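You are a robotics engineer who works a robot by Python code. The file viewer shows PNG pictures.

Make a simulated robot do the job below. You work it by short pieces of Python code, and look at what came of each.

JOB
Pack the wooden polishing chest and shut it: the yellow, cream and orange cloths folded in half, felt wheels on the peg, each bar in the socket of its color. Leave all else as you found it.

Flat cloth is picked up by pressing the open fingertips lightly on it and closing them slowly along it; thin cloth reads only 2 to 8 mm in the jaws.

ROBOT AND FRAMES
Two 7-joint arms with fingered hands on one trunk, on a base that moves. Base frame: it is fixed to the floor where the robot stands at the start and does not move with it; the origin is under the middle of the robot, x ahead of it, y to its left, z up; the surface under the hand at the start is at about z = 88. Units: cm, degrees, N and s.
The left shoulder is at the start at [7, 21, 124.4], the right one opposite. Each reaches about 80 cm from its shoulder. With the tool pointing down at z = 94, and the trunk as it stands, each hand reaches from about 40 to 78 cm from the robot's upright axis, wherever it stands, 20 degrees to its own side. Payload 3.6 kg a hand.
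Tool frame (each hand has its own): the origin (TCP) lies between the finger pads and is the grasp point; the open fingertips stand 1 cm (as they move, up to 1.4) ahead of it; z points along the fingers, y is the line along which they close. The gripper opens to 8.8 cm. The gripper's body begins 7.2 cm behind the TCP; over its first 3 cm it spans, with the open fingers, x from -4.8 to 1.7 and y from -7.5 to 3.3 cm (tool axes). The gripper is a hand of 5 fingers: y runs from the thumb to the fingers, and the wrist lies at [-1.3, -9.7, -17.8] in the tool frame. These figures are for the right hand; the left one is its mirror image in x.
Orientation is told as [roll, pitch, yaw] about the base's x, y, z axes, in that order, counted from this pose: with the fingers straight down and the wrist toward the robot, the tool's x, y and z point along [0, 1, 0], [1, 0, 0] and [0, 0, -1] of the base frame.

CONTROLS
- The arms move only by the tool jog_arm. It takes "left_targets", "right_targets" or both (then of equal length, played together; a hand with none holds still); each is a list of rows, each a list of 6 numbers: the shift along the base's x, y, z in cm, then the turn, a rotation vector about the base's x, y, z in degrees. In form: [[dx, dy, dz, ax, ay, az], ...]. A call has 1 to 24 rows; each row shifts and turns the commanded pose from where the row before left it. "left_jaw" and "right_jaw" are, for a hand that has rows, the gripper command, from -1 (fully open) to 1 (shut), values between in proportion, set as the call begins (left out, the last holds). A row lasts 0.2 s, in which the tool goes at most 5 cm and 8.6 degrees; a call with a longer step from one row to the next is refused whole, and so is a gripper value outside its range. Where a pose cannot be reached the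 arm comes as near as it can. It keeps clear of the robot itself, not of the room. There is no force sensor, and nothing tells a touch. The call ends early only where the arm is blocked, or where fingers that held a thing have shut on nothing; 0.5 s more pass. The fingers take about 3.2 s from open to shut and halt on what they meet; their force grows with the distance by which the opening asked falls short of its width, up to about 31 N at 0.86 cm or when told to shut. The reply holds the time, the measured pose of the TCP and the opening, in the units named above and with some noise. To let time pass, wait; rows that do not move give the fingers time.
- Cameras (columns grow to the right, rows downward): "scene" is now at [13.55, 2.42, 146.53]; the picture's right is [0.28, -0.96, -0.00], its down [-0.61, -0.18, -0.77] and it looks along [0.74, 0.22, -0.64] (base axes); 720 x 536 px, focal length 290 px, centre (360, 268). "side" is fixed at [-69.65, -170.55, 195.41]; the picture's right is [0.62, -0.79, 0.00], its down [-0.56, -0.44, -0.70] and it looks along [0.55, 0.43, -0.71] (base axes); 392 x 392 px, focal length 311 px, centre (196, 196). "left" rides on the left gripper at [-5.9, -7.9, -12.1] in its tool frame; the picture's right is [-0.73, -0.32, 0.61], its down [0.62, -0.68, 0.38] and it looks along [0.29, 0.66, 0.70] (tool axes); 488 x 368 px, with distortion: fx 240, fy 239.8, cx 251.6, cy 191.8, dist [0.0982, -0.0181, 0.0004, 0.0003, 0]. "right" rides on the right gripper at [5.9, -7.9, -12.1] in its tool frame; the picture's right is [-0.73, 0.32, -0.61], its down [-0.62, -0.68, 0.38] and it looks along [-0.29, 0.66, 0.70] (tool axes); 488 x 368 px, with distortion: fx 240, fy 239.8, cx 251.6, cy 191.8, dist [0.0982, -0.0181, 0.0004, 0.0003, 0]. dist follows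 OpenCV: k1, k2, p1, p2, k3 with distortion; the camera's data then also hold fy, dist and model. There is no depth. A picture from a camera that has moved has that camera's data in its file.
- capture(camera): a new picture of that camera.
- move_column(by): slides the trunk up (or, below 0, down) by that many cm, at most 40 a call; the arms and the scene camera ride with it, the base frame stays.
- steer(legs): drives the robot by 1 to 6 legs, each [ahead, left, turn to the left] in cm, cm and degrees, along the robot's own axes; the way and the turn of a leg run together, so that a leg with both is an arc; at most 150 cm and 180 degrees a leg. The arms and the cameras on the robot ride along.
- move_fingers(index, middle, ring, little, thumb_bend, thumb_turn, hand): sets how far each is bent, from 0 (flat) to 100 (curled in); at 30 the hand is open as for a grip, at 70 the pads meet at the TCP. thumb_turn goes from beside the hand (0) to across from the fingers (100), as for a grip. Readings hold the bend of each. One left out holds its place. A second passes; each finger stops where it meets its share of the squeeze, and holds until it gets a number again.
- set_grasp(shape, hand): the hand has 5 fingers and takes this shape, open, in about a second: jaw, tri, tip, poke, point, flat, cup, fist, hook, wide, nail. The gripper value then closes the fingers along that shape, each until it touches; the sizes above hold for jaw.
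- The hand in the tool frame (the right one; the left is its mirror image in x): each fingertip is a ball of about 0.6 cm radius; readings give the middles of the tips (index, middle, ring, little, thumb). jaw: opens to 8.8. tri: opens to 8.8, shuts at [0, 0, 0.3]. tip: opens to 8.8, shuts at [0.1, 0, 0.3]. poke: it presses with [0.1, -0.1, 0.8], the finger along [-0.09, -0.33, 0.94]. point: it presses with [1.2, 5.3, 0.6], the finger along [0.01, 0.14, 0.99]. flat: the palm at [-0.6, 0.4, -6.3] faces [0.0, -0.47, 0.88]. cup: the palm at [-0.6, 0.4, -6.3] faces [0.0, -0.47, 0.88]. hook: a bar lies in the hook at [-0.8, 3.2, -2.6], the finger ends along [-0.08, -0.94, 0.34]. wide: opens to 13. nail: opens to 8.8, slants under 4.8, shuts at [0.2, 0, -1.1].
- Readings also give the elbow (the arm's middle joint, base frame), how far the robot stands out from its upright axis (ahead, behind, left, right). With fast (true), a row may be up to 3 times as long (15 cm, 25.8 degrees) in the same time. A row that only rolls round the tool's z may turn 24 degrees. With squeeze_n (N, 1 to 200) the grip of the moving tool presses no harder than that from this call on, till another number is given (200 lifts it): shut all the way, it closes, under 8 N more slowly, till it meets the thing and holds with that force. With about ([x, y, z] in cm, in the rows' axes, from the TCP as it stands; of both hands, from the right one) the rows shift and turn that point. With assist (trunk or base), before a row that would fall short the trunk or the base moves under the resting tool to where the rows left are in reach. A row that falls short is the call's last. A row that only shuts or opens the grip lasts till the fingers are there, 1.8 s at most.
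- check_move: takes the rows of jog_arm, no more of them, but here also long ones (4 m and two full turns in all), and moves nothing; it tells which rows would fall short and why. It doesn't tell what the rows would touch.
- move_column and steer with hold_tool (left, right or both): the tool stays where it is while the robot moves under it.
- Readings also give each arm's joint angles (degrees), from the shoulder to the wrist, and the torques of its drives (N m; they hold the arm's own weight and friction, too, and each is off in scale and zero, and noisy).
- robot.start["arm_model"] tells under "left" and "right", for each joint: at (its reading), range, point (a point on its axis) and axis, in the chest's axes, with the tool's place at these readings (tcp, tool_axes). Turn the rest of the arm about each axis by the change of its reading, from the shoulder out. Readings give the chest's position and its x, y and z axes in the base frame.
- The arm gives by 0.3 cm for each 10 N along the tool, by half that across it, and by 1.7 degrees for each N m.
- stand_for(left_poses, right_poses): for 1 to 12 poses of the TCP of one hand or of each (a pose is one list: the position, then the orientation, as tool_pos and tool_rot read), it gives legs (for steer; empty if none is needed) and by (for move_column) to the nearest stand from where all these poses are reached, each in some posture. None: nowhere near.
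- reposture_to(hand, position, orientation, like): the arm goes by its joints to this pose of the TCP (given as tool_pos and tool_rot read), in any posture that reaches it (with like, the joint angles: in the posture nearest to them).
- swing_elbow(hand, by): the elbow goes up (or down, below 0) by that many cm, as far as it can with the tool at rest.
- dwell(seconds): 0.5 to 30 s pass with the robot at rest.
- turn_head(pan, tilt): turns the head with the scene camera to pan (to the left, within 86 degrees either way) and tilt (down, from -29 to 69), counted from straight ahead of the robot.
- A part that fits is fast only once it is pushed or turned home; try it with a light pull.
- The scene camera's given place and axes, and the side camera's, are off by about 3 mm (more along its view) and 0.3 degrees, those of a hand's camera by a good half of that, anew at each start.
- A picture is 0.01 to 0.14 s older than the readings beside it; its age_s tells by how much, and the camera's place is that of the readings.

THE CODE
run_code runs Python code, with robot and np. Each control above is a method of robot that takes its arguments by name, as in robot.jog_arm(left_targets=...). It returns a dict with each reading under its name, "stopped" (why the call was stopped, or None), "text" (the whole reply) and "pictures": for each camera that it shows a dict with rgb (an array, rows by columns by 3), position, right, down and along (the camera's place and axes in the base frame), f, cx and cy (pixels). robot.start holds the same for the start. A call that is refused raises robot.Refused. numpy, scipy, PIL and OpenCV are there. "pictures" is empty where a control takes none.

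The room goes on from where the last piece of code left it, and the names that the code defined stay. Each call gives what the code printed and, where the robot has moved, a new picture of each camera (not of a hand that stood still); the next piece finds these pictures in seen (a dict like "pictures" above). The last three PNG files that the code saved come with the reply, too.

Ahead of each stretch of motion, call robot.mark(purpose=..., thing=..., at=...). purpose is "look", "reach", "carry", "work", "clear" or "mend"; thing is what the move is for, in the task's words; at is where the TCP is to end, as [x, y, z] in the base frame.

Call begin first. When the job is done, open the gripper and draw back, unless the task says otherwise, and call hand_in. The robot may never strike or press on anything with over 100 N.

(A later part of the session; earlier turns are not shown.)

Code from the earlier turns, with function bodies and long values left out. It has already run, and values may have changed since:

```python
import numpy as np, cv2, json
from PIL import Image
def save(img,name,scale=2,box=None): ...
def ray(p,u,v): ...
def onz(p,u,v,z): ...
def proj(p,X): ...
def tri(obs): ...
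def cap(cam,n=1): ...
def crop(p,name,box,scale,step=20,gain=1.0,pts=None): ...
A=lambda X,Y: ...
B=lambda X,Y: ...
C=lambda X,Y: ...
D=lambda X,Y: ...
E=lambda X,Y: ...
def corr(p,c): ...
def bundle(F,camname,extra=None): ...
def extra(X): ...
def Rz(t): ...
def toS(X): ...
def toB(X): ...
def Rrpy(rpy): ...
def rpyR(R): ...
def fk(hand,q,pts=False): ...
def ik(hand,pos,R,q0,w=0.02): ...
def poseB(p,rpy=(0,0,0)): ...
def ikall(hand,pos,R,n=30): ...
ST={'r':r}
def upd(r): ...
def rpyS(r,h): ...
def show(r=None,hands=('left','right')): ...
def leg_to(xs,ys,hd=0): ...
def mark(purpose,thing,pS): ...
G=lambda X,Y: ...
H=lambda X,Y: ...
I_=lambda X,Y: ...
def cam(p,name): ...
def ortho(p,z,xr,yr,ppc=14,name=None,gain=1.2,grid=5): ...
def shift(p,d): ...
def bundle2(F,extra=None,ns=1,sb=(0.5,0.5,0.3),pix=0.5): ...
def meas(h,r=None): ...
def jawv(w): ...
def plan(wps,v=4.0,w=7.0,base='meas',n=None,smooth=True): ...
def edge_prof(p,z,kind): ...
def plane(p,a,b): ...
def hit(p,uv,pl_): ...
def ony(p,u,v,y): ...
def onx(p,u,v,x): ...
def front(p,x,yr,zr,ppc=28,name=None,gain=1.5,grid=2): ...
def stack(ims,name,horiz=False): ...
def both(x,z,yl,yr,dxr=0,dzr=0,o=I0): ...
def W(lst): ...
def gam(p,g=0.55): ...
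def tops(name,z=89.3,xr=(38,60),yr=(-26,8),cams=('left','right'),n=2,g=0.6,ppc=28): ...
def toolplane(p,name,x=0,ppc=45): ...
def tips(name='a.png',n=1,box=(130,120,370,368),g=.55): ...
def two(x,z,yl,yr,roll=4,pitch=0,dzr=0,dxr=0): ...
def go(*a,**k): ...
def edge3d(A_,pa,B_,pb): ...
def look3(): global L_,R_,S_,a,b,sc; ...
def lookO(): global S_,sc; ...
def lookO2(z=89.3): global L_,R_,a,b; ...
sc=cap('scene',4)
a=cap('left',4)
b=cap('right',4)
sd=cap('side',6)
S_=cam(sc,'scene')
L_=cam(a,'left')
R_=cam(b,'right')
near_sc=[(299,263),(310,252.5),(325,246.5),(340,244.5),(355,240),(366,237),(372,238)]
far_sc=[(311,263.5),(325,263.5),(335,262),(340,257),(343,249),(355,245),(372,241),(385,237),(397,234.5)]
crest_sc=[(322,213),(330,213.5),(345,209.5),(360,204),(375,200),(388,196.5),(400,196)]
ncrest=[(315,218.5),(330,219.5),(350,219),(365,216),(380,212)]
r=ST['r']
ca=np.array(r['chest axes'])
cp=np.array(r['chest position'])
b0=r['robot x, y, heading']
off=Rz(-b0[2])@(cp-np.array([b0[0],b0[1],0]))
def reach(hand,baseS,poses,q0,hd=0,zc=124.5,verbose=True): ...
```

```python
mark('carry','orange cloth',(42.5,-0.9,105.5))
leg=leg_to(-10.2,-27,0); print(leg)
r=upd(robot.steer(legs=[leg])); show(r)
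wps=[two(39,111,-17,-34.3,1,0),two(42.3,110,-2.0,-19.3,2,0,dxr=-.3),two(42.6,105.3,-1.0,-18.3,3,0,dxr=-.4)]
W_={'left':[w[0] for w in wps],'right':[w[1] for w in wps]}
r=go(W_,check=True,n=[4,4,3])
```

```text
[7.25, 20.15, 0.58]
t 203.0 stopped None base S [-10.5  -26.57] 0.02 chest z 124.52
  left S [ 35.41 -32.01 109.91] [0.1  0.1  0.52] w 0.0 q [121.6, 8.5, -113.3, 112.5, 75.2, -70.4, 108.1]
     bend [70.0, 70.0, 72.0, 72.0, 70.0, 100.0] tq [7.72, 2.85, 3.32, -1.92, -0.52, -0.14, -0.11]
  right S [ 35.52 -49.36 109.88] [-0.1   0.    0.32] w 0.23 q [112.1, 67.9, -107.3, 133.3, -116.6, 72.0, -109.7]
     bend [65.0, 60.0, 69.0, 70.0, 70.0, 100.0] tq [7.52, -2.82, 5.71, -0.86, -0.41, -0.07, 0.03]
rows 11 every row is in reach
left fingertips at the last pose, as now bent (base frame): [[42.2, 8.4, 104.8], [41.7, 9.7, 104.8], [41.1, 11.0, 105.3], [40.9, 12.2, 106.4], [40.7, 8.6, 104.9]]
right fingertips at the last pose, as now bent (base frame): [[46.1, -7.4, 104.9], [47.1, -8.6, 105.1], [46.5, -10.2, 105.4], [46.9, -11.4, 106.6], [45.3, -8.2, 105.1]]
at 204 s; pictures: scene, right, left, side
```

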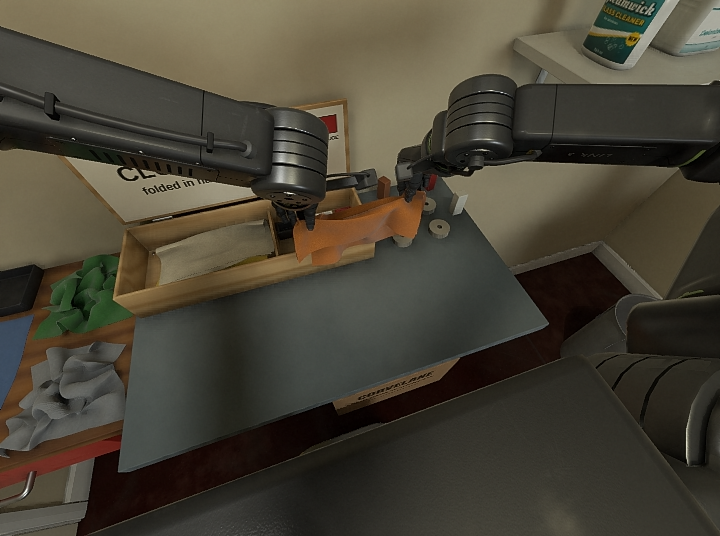

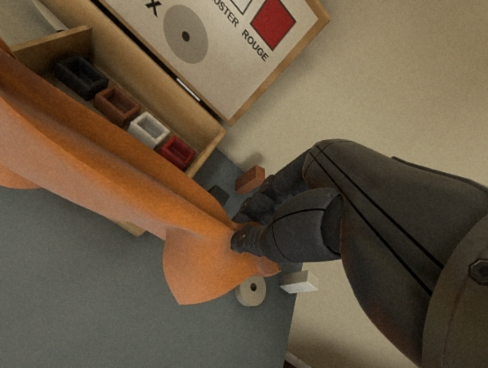

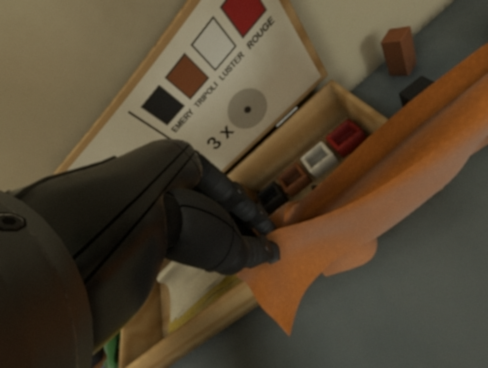

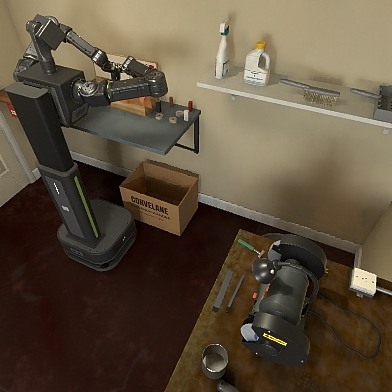

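```python
wps=[two(38.5,112,-17,-34.3,1,0),two(42.5,111,-1.5,-18.8,2,0,dxr=-.3),two(42.7,105.3,-0.7,-18.0,3,0,dxr=-.4)]
W_={'left':[w[0] for w in wps],'right':[w[1] for w in wps]}
r=go(W_,n=[4,5,4])
def look3(box=(110,150,340,330)):
    global sc,a,b,S_,L_,R_
    sc=cap('scene',2); a=cap('left',2); b=cap('right',2)
    S_=cam(sc,'scene');L_=cam(a,'left');R_=cam(b,'right')
    crop(gam(sc,.8),'a.png',box,5,10,1.2)
    crop(gam(a,.55),'b.png',(220,100,488,368),2.8,20,1.2);A_=Image.open('b.png').copy()
    crop(gam(b,.55),'b.png',(0,100,268,368),2.8,20,1.2);B_=Image.open('b.png').copy()
    stack([A_,B_],'b.png',True)
look3()
tops('c.png',z=92,xr=(36,52),yr=(-26,8),n=2,g=.55,ppc=32);
```

```text
t 208.4 stopped None base S [-10.5  -26.57] 0.02 chest z 124.57
  left S [ 42.78  -0.6  105.26] [2.6  0.3  0.12] w 0.0 q [116.0, 60.7, -124.0, 116.3, 60.7, -57.0, 65.4]
     bend [70.0, 70.0, 72.0, 72.0, 70.0, 100.0] tq [7.23, -2.49, 4.38, -0.29, -0.37, 0.05, -0.1]
  right S [ 42.32 -17.86 105.27] [-3.    0.1   0.12] w 0.23 q [111.0, -1.1, -115.8, 90.7, -107.7, 68.1, -82.6]
     bend [65.0, 60.0, 69.0, 70.0, 70.0, 100.0] tq [12.17, 2.37, 5.16, -2.24, -0.37, 0.17, -0.03]
at 209 s; pictures: scene, right, left, side, a.png, b.png, c.png
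```

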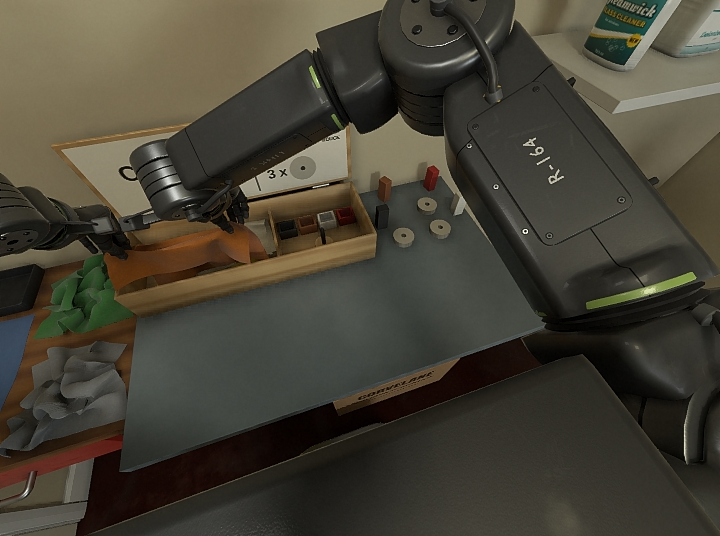

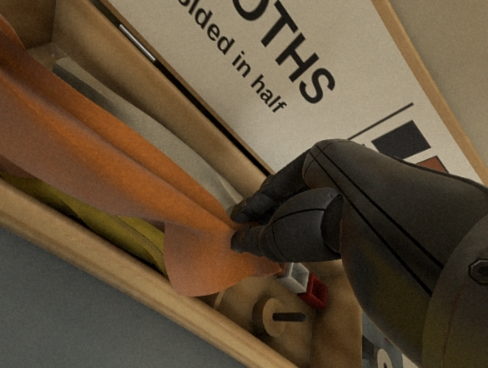

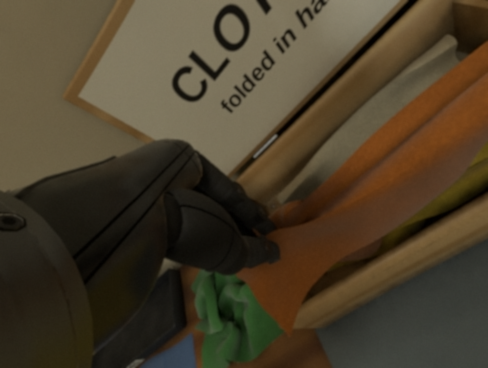

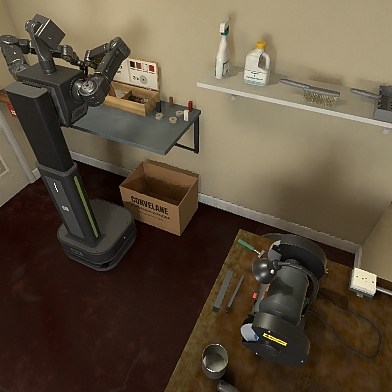

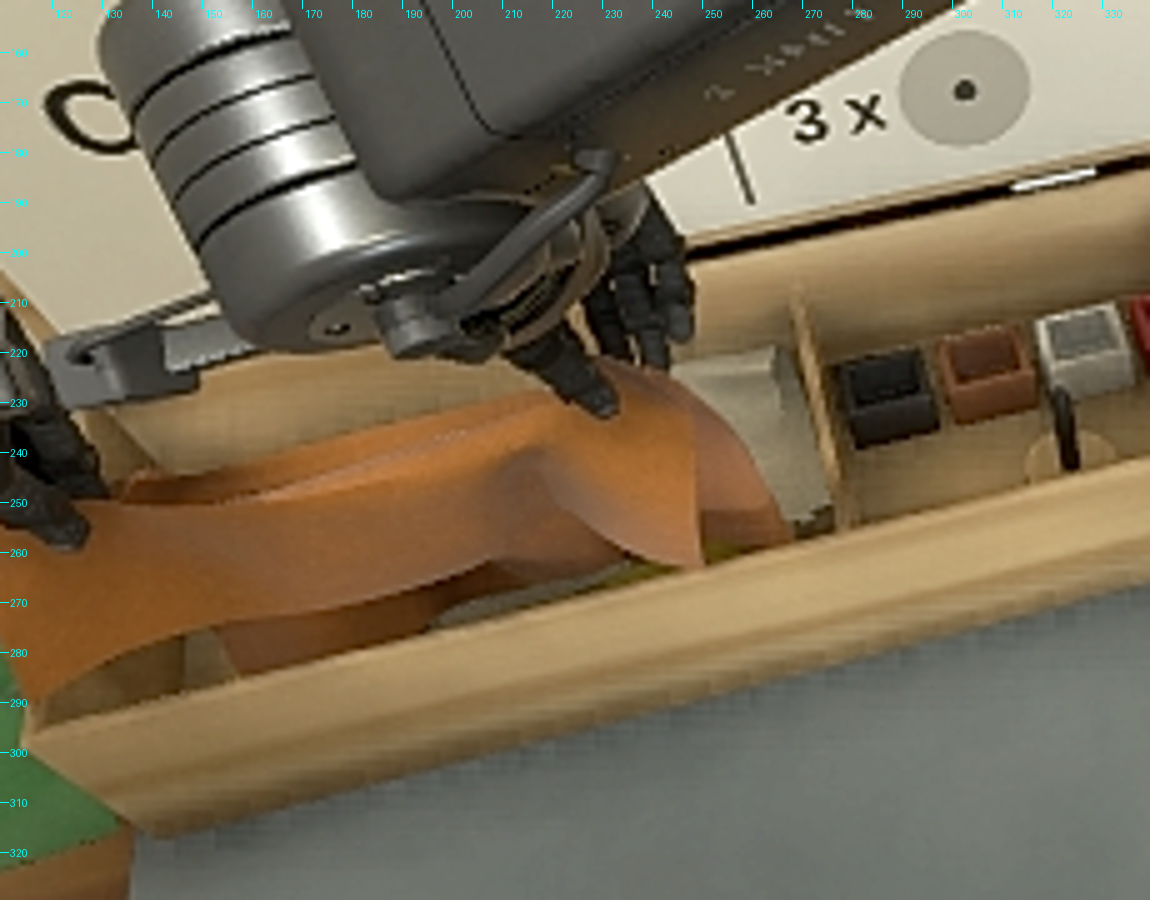

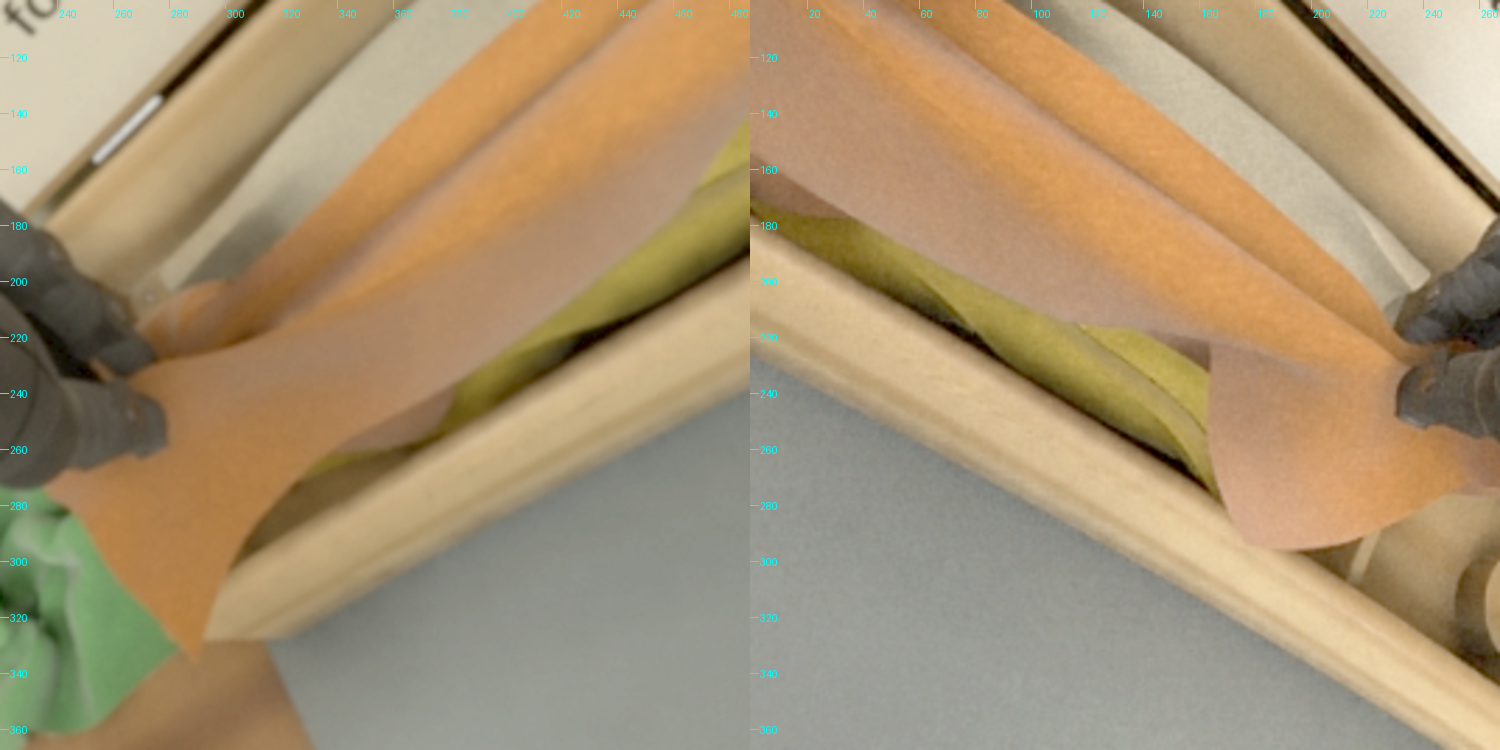

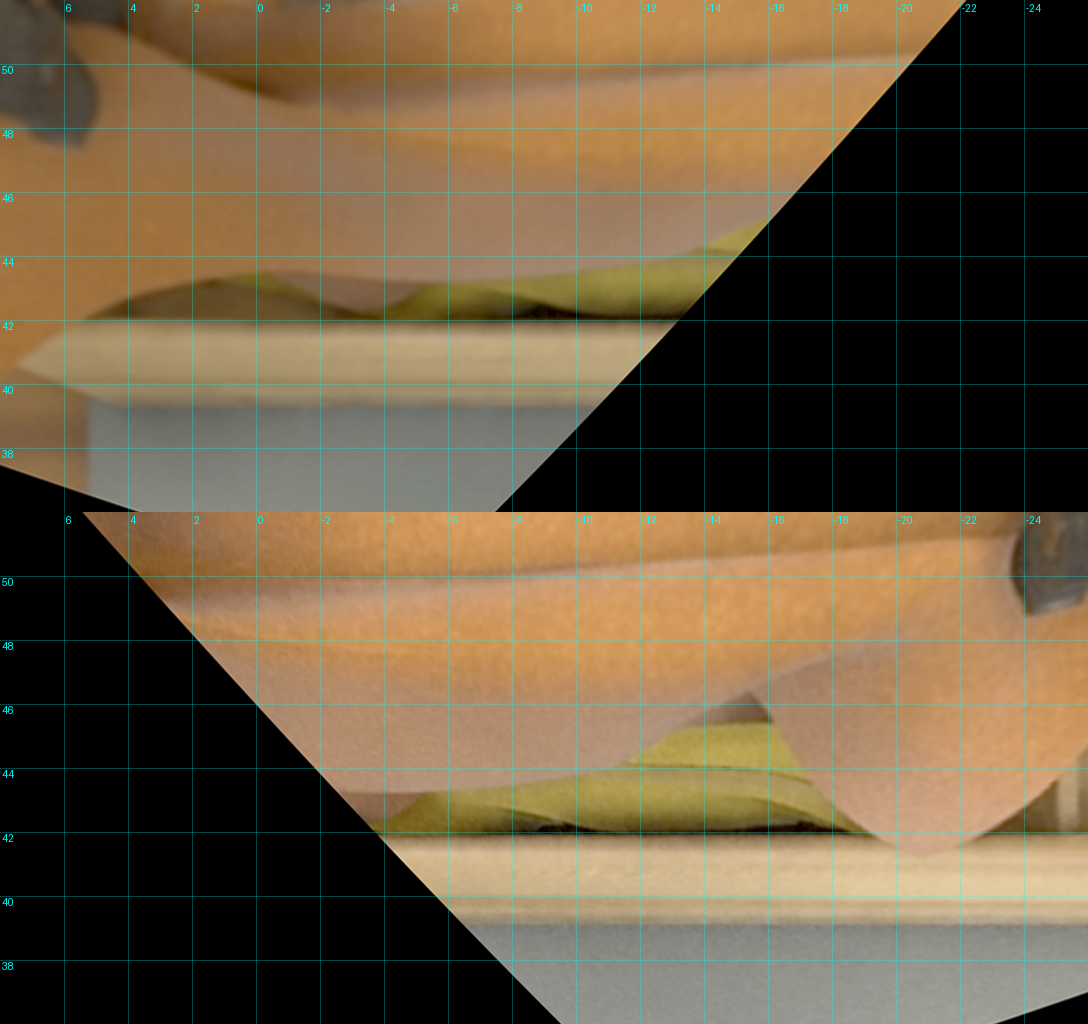

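```python
mark('work','fold orange cloth into chest',(47,-0.7,100.5))
wps=[two(42.5,102.6,-0.7,-18.0,3,0,dxr=-.4),two(47.0,100.6,-0.7,-18.1,3,0,dxr=-.3)]
r=go({'left':[w[0] for w in wps],'right':[w[1] for w in wps]},n=[3,4],base='cmd')
look3()
tops('c.png',z=91,xr=(38,54),yr=(-26,8),n=2,g=.55,ppc=32);
```

```text
t 211.2 stopped None base S [-10.5  -26.57] 0.02 chest z 124.48
  left S [ 47.07  -0.59 100.53] [2.6  0.4  0.12] w 0.0 q [106.2, 54.3, -122.0, 104.8, 57.7, -50.5, 65.3]
     bend [70.0, 70.0, 72.0, 72.0, 70.0, 100.0] tq [7.71, -1.16, 4.43, -0.3, -0.46, 0.09, 0.0]
  right S [ 46.73 -17.95 100.63] [-3.1   0.1   0.12] w 0.23 q [99.3, -1.5, -113.2, 78.8, -115.5, 67.4, -90.0]
     bend [65.0, 60.0, 69.0, 70.0, 70.0, 100.0] tq [13.69, 2.19, 5.12, -1.28, -0.51, 0.13, 0.0]
at 211 s; pictures: scene, right, left, side, a.png, b.png, c.png
```

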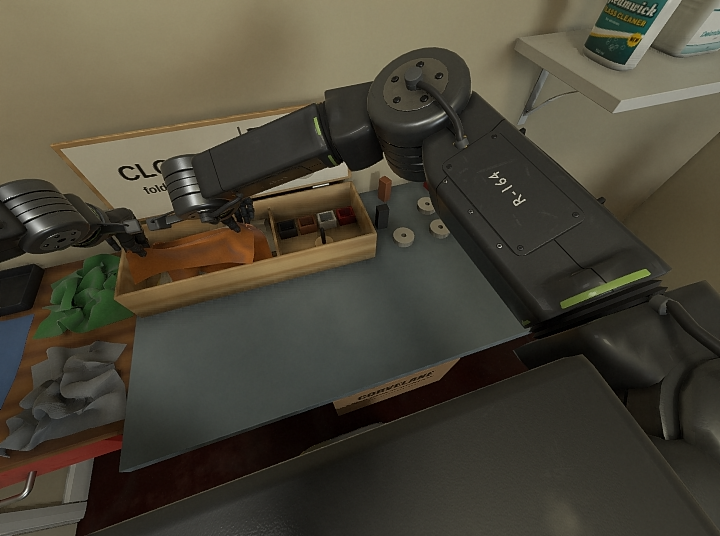

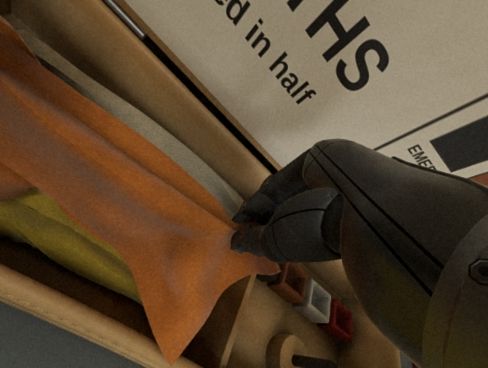

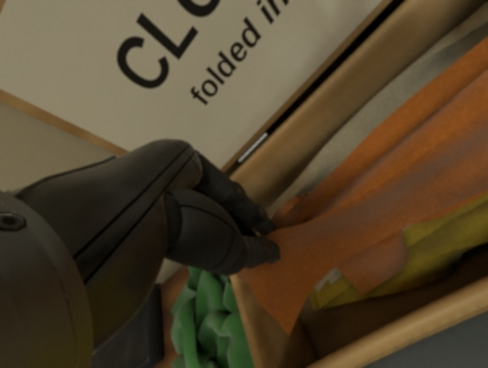

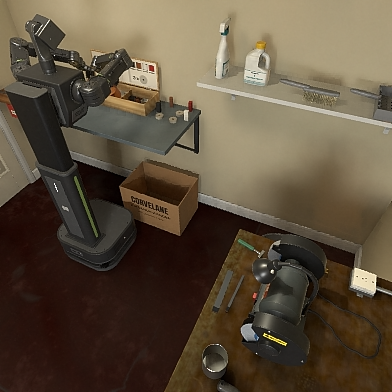

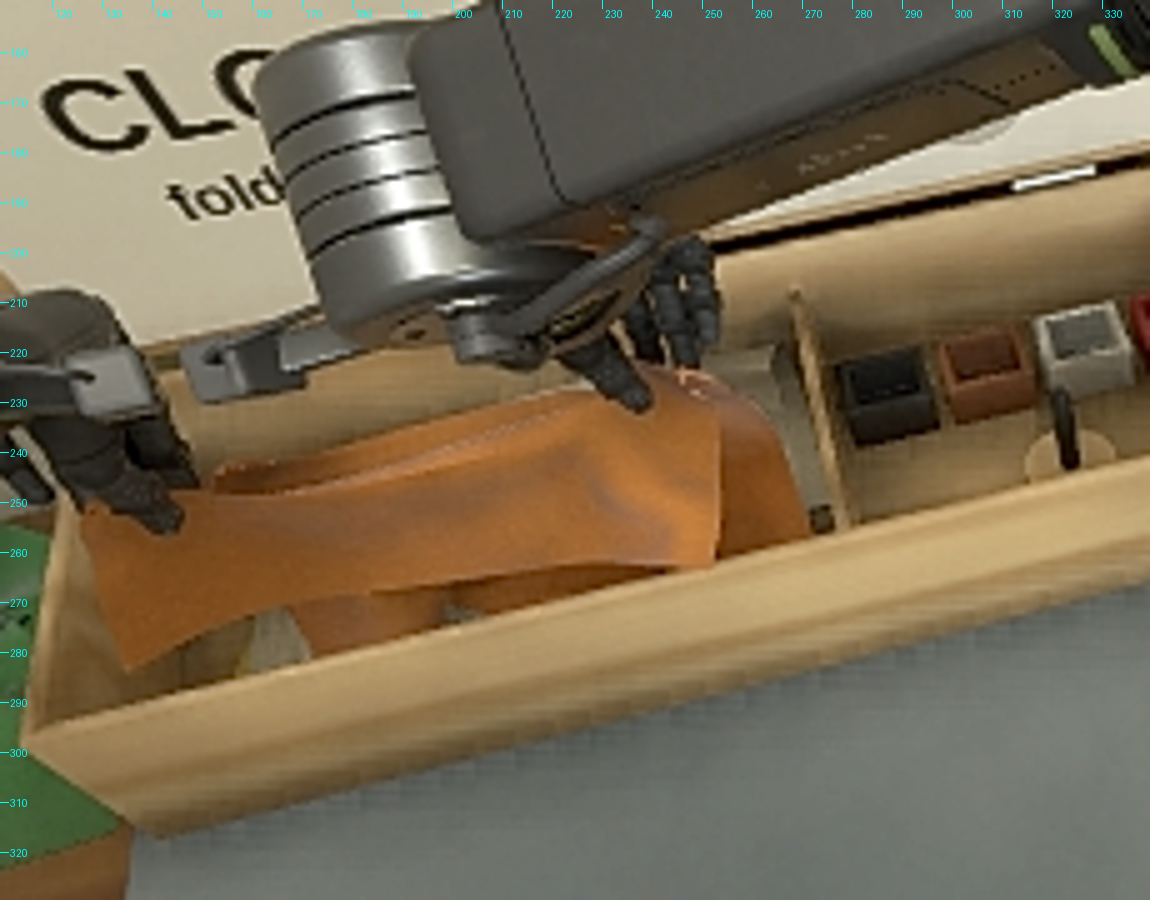

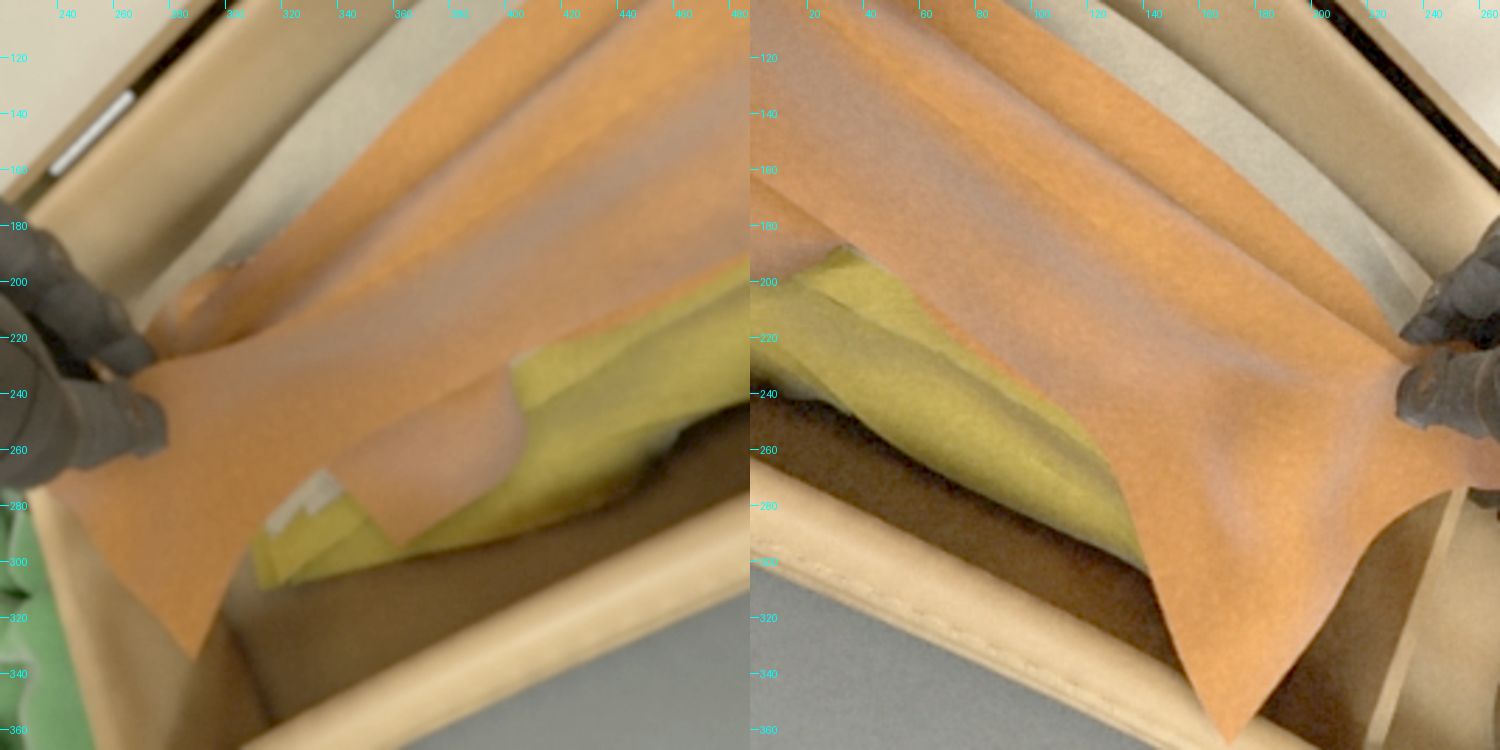

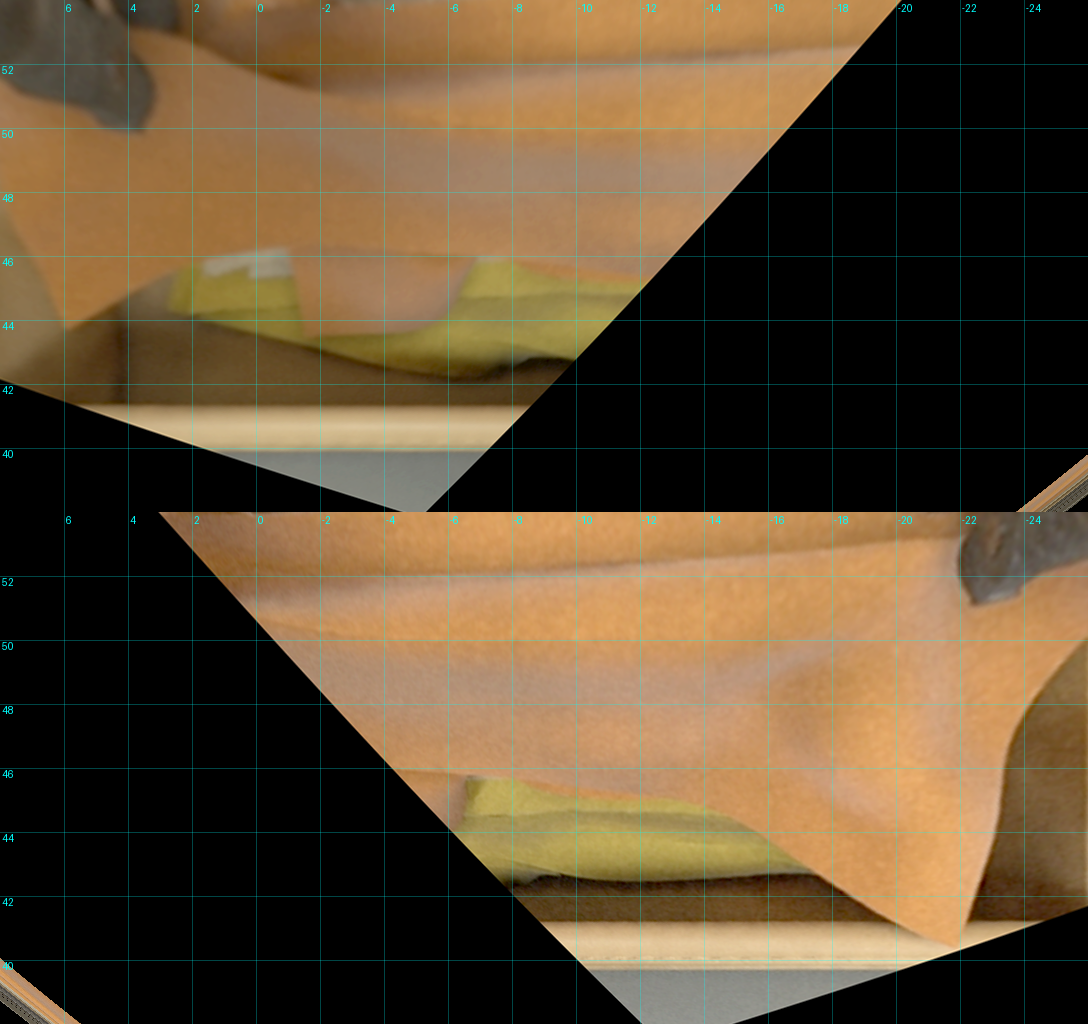

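```python
mark('mend','orange cloth',(39.6,-0.5,103.5))
wps=[two(45,104.3,-0.5,-18.0,4,0,dxr=-.3),two(40.5,104.6,-0.3,-17.9,5,0,dxr=-.2),two(39.6,103.6,-0.3,-17.9,5,0,dxr=-.2)]
W_={'left':[w[0] for w in wps],'right':[w[1] for w in wps]}
r=go(W_,check=True,n=[3,3,2],base='cmd')
if 'every row is in reach' in r['text']:
    r=go(W_,n=[3,3,2],base='cmd')
    look3()
    tops('c.png',z=91.5,xr=(34,50),yr=(-26,8),n=2,g=.55,ppc=32);
```

```text
rows 8 every row is in reach
left fingertips at the last pose, as now bent (base frame): [[39.1, 8.4, 103.1], [38.6, 9.7, 103.1], [38.0, 11.0, 103.7], [37.8, 12.2, 104.9], [37.6, 8.6, 103.2]]
right fingertips at the last pose, as now bent (base frame): [[43.3, -7.7, 103.2], [44.3, -8.9, 103.5], [43.7, -10.5, 103.8], [44.1, -11.6, 105.0], [42.4, -8.5, 103.4]]
t 213.8 stopped None base S [-10.5  -26.57] 0.02 chest z 124.48
  left S [ 39.63  -0.16 103.59] [4.7  0.2  0.02] w 0.0 q [112.5, 65.2, -121.9, 123.5, 54.2, -61.6, 68.0]
     bend [70.0, 70.0, 72.0, 72.0, 70.0, 100.0] tq [6.76, -2.83, 4.04, -0.51, -0.56, -0.12, -0.05]
  right S [ 39.42 -17.78 103.57] [-5.    0.    0.22] w 0.23 q [108.4, -1.4, -114.0, 95.5, -111.4, 73.5, -78.3]
     bend [65.0, 60.0, 69.0, 70.0, 70.0, 100.0] tq [11.58, 2.85, 5.04, -1.93, -0.35, 0.42, -0.05]
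at 215 s; pictures: scene, right, left, side, a.png, b.png, c.png
```

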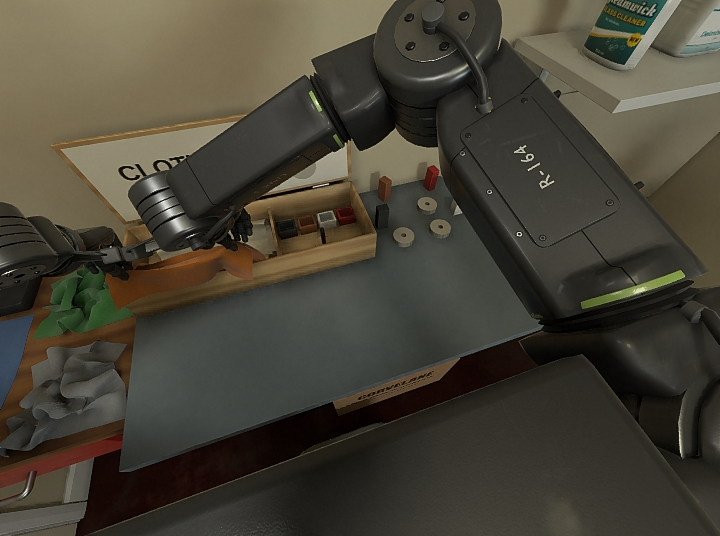

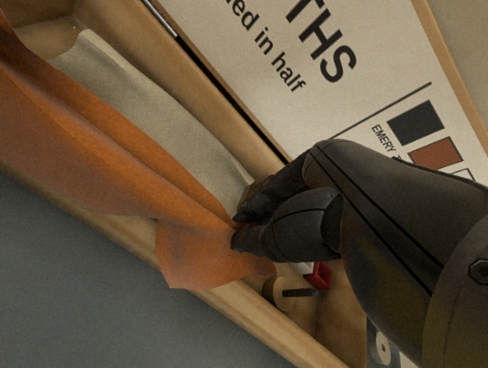

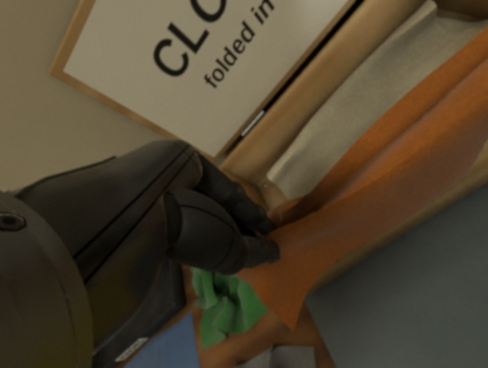

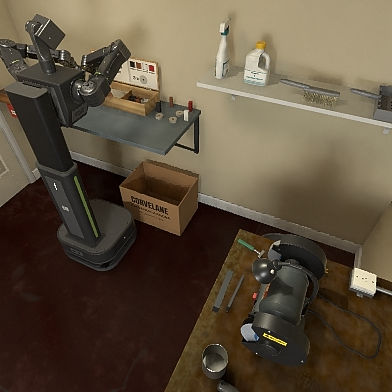

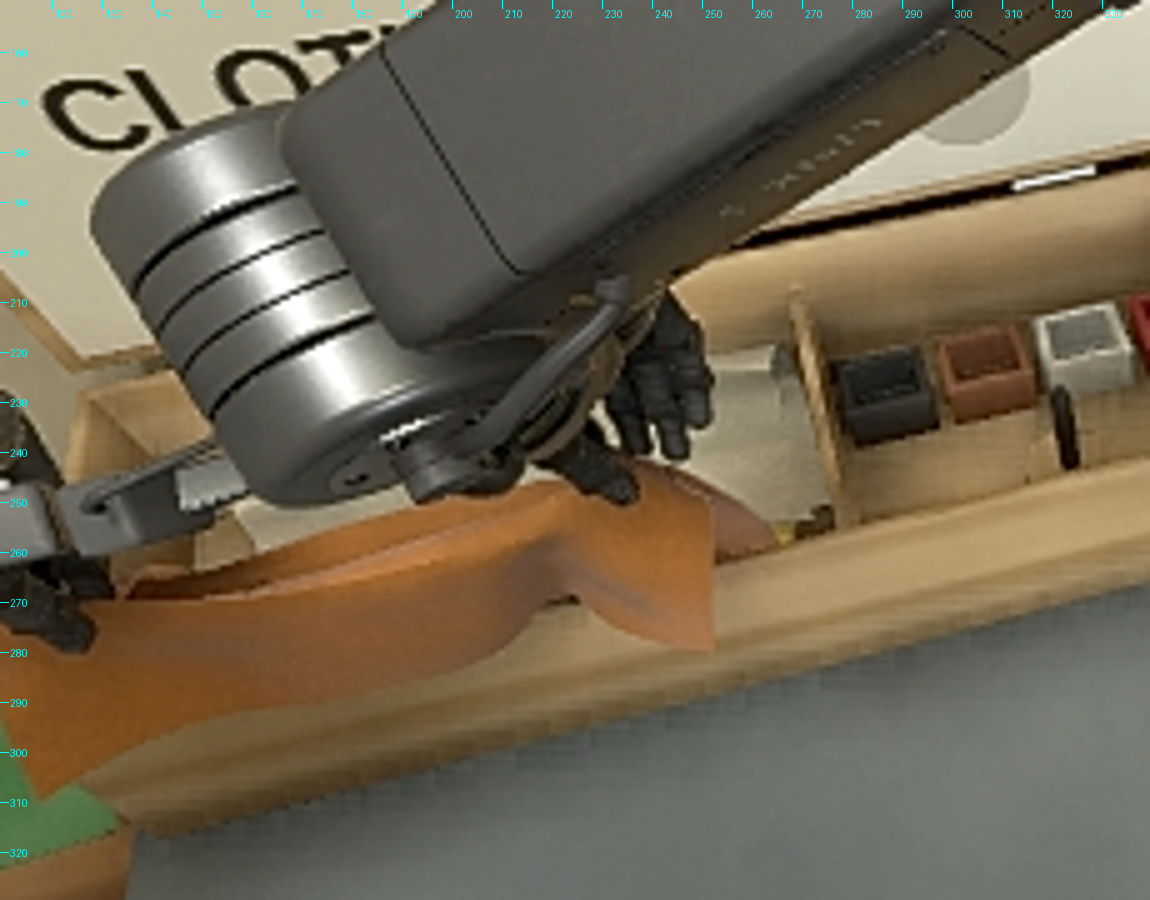

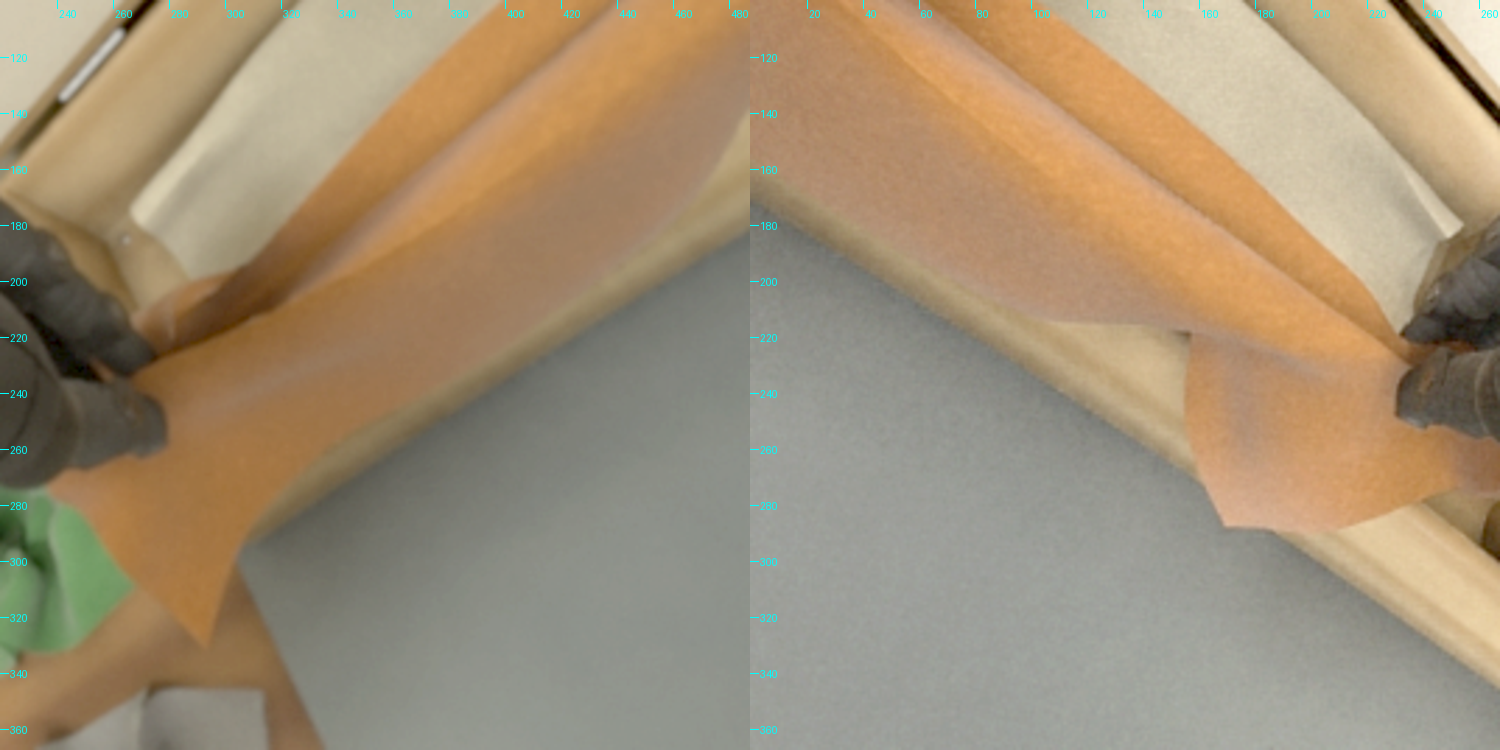

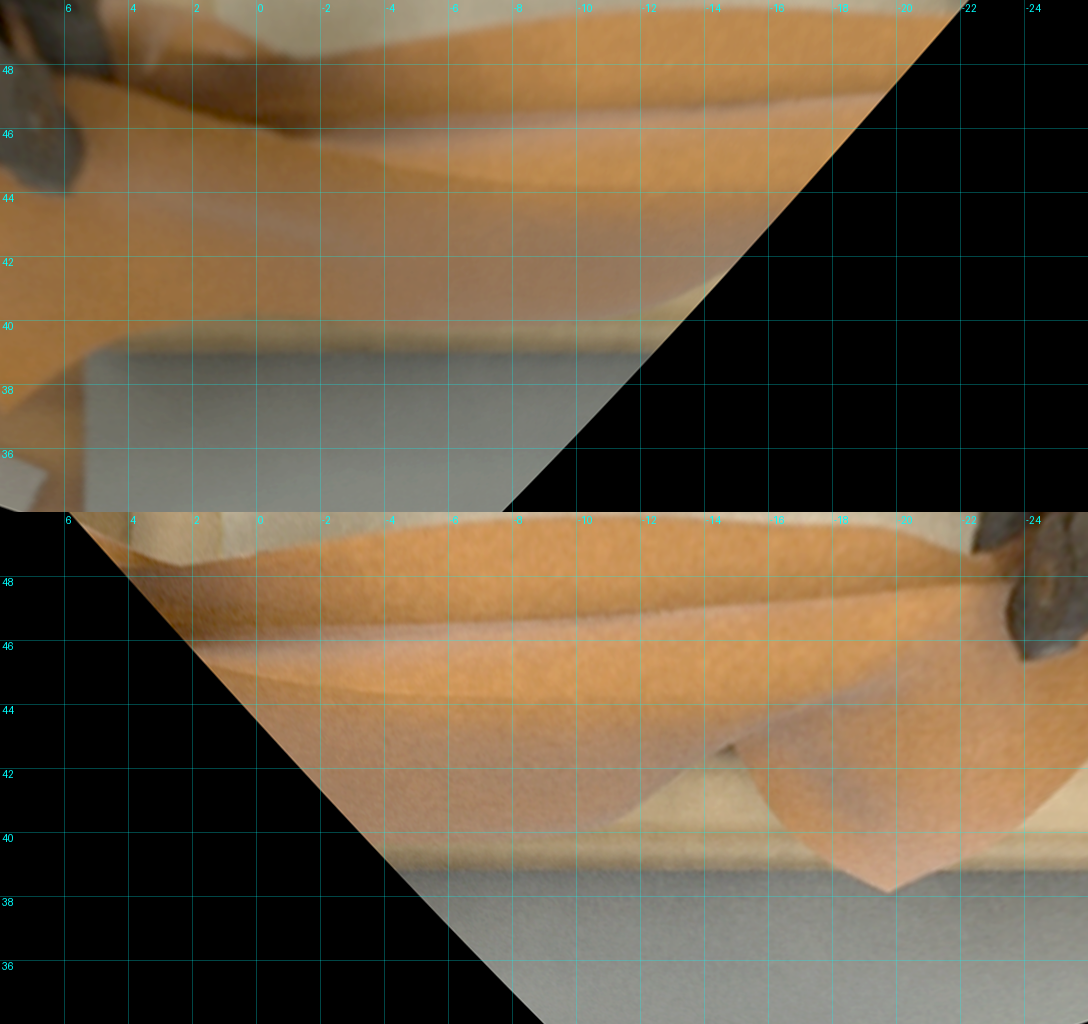

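```python
mark('work','fold orange cloth into chest',(46.7,-0.4,99.2))
wps=[two(40.0,102.2,-0.3,-17.9,5,0,dxr=-.1),two(43.5,100.8,-0.4,-18.0,4,0),two(46.7,99.3,-0.5,-18.1,4,0)]
W_={'left':[w[0] for w in wps],'right':[w[1] for w in wps]}
r=go(W_,n=[2,3,3],base='cmd')
look3()
tops('c.png',z=91,xr=(38,54),yr=(-26,8),n=2,g=.55,ppc=32);
```

```text
t 216.8 stopped None base S [-10.5  -26.57] 0.02 chest z 124.76
  left S [46.74 -0.39 99.33] [4.   0.   0.12] w 0.0 q [104.7, 53.9, -123.0, 105.1, 54.0, -50.5, 67.8]
     bend [70.0, 70.0, 72.0, 72.0, 70.0, 100.0] tq [7.83, -1.55, 4.15, -1.13, -0.55, -0.03, -0.05]
  right S [ 46.71 -18.02  99.31] [-4.3   0.1   0.12] w 0.23 q [95.1, -1.5, -110.9, 77.4, -119.7, 69.8, -91.3]
     bend [65.0, 60.0, 69.0, 70.0, 70.0, 100.0] tq [13.0, 2.05, 4.98, -1.45, -0.54, 0.21, -0.01]
at 217 s; pictures: scene, right, left, side, a.png, b.png, c.png
```

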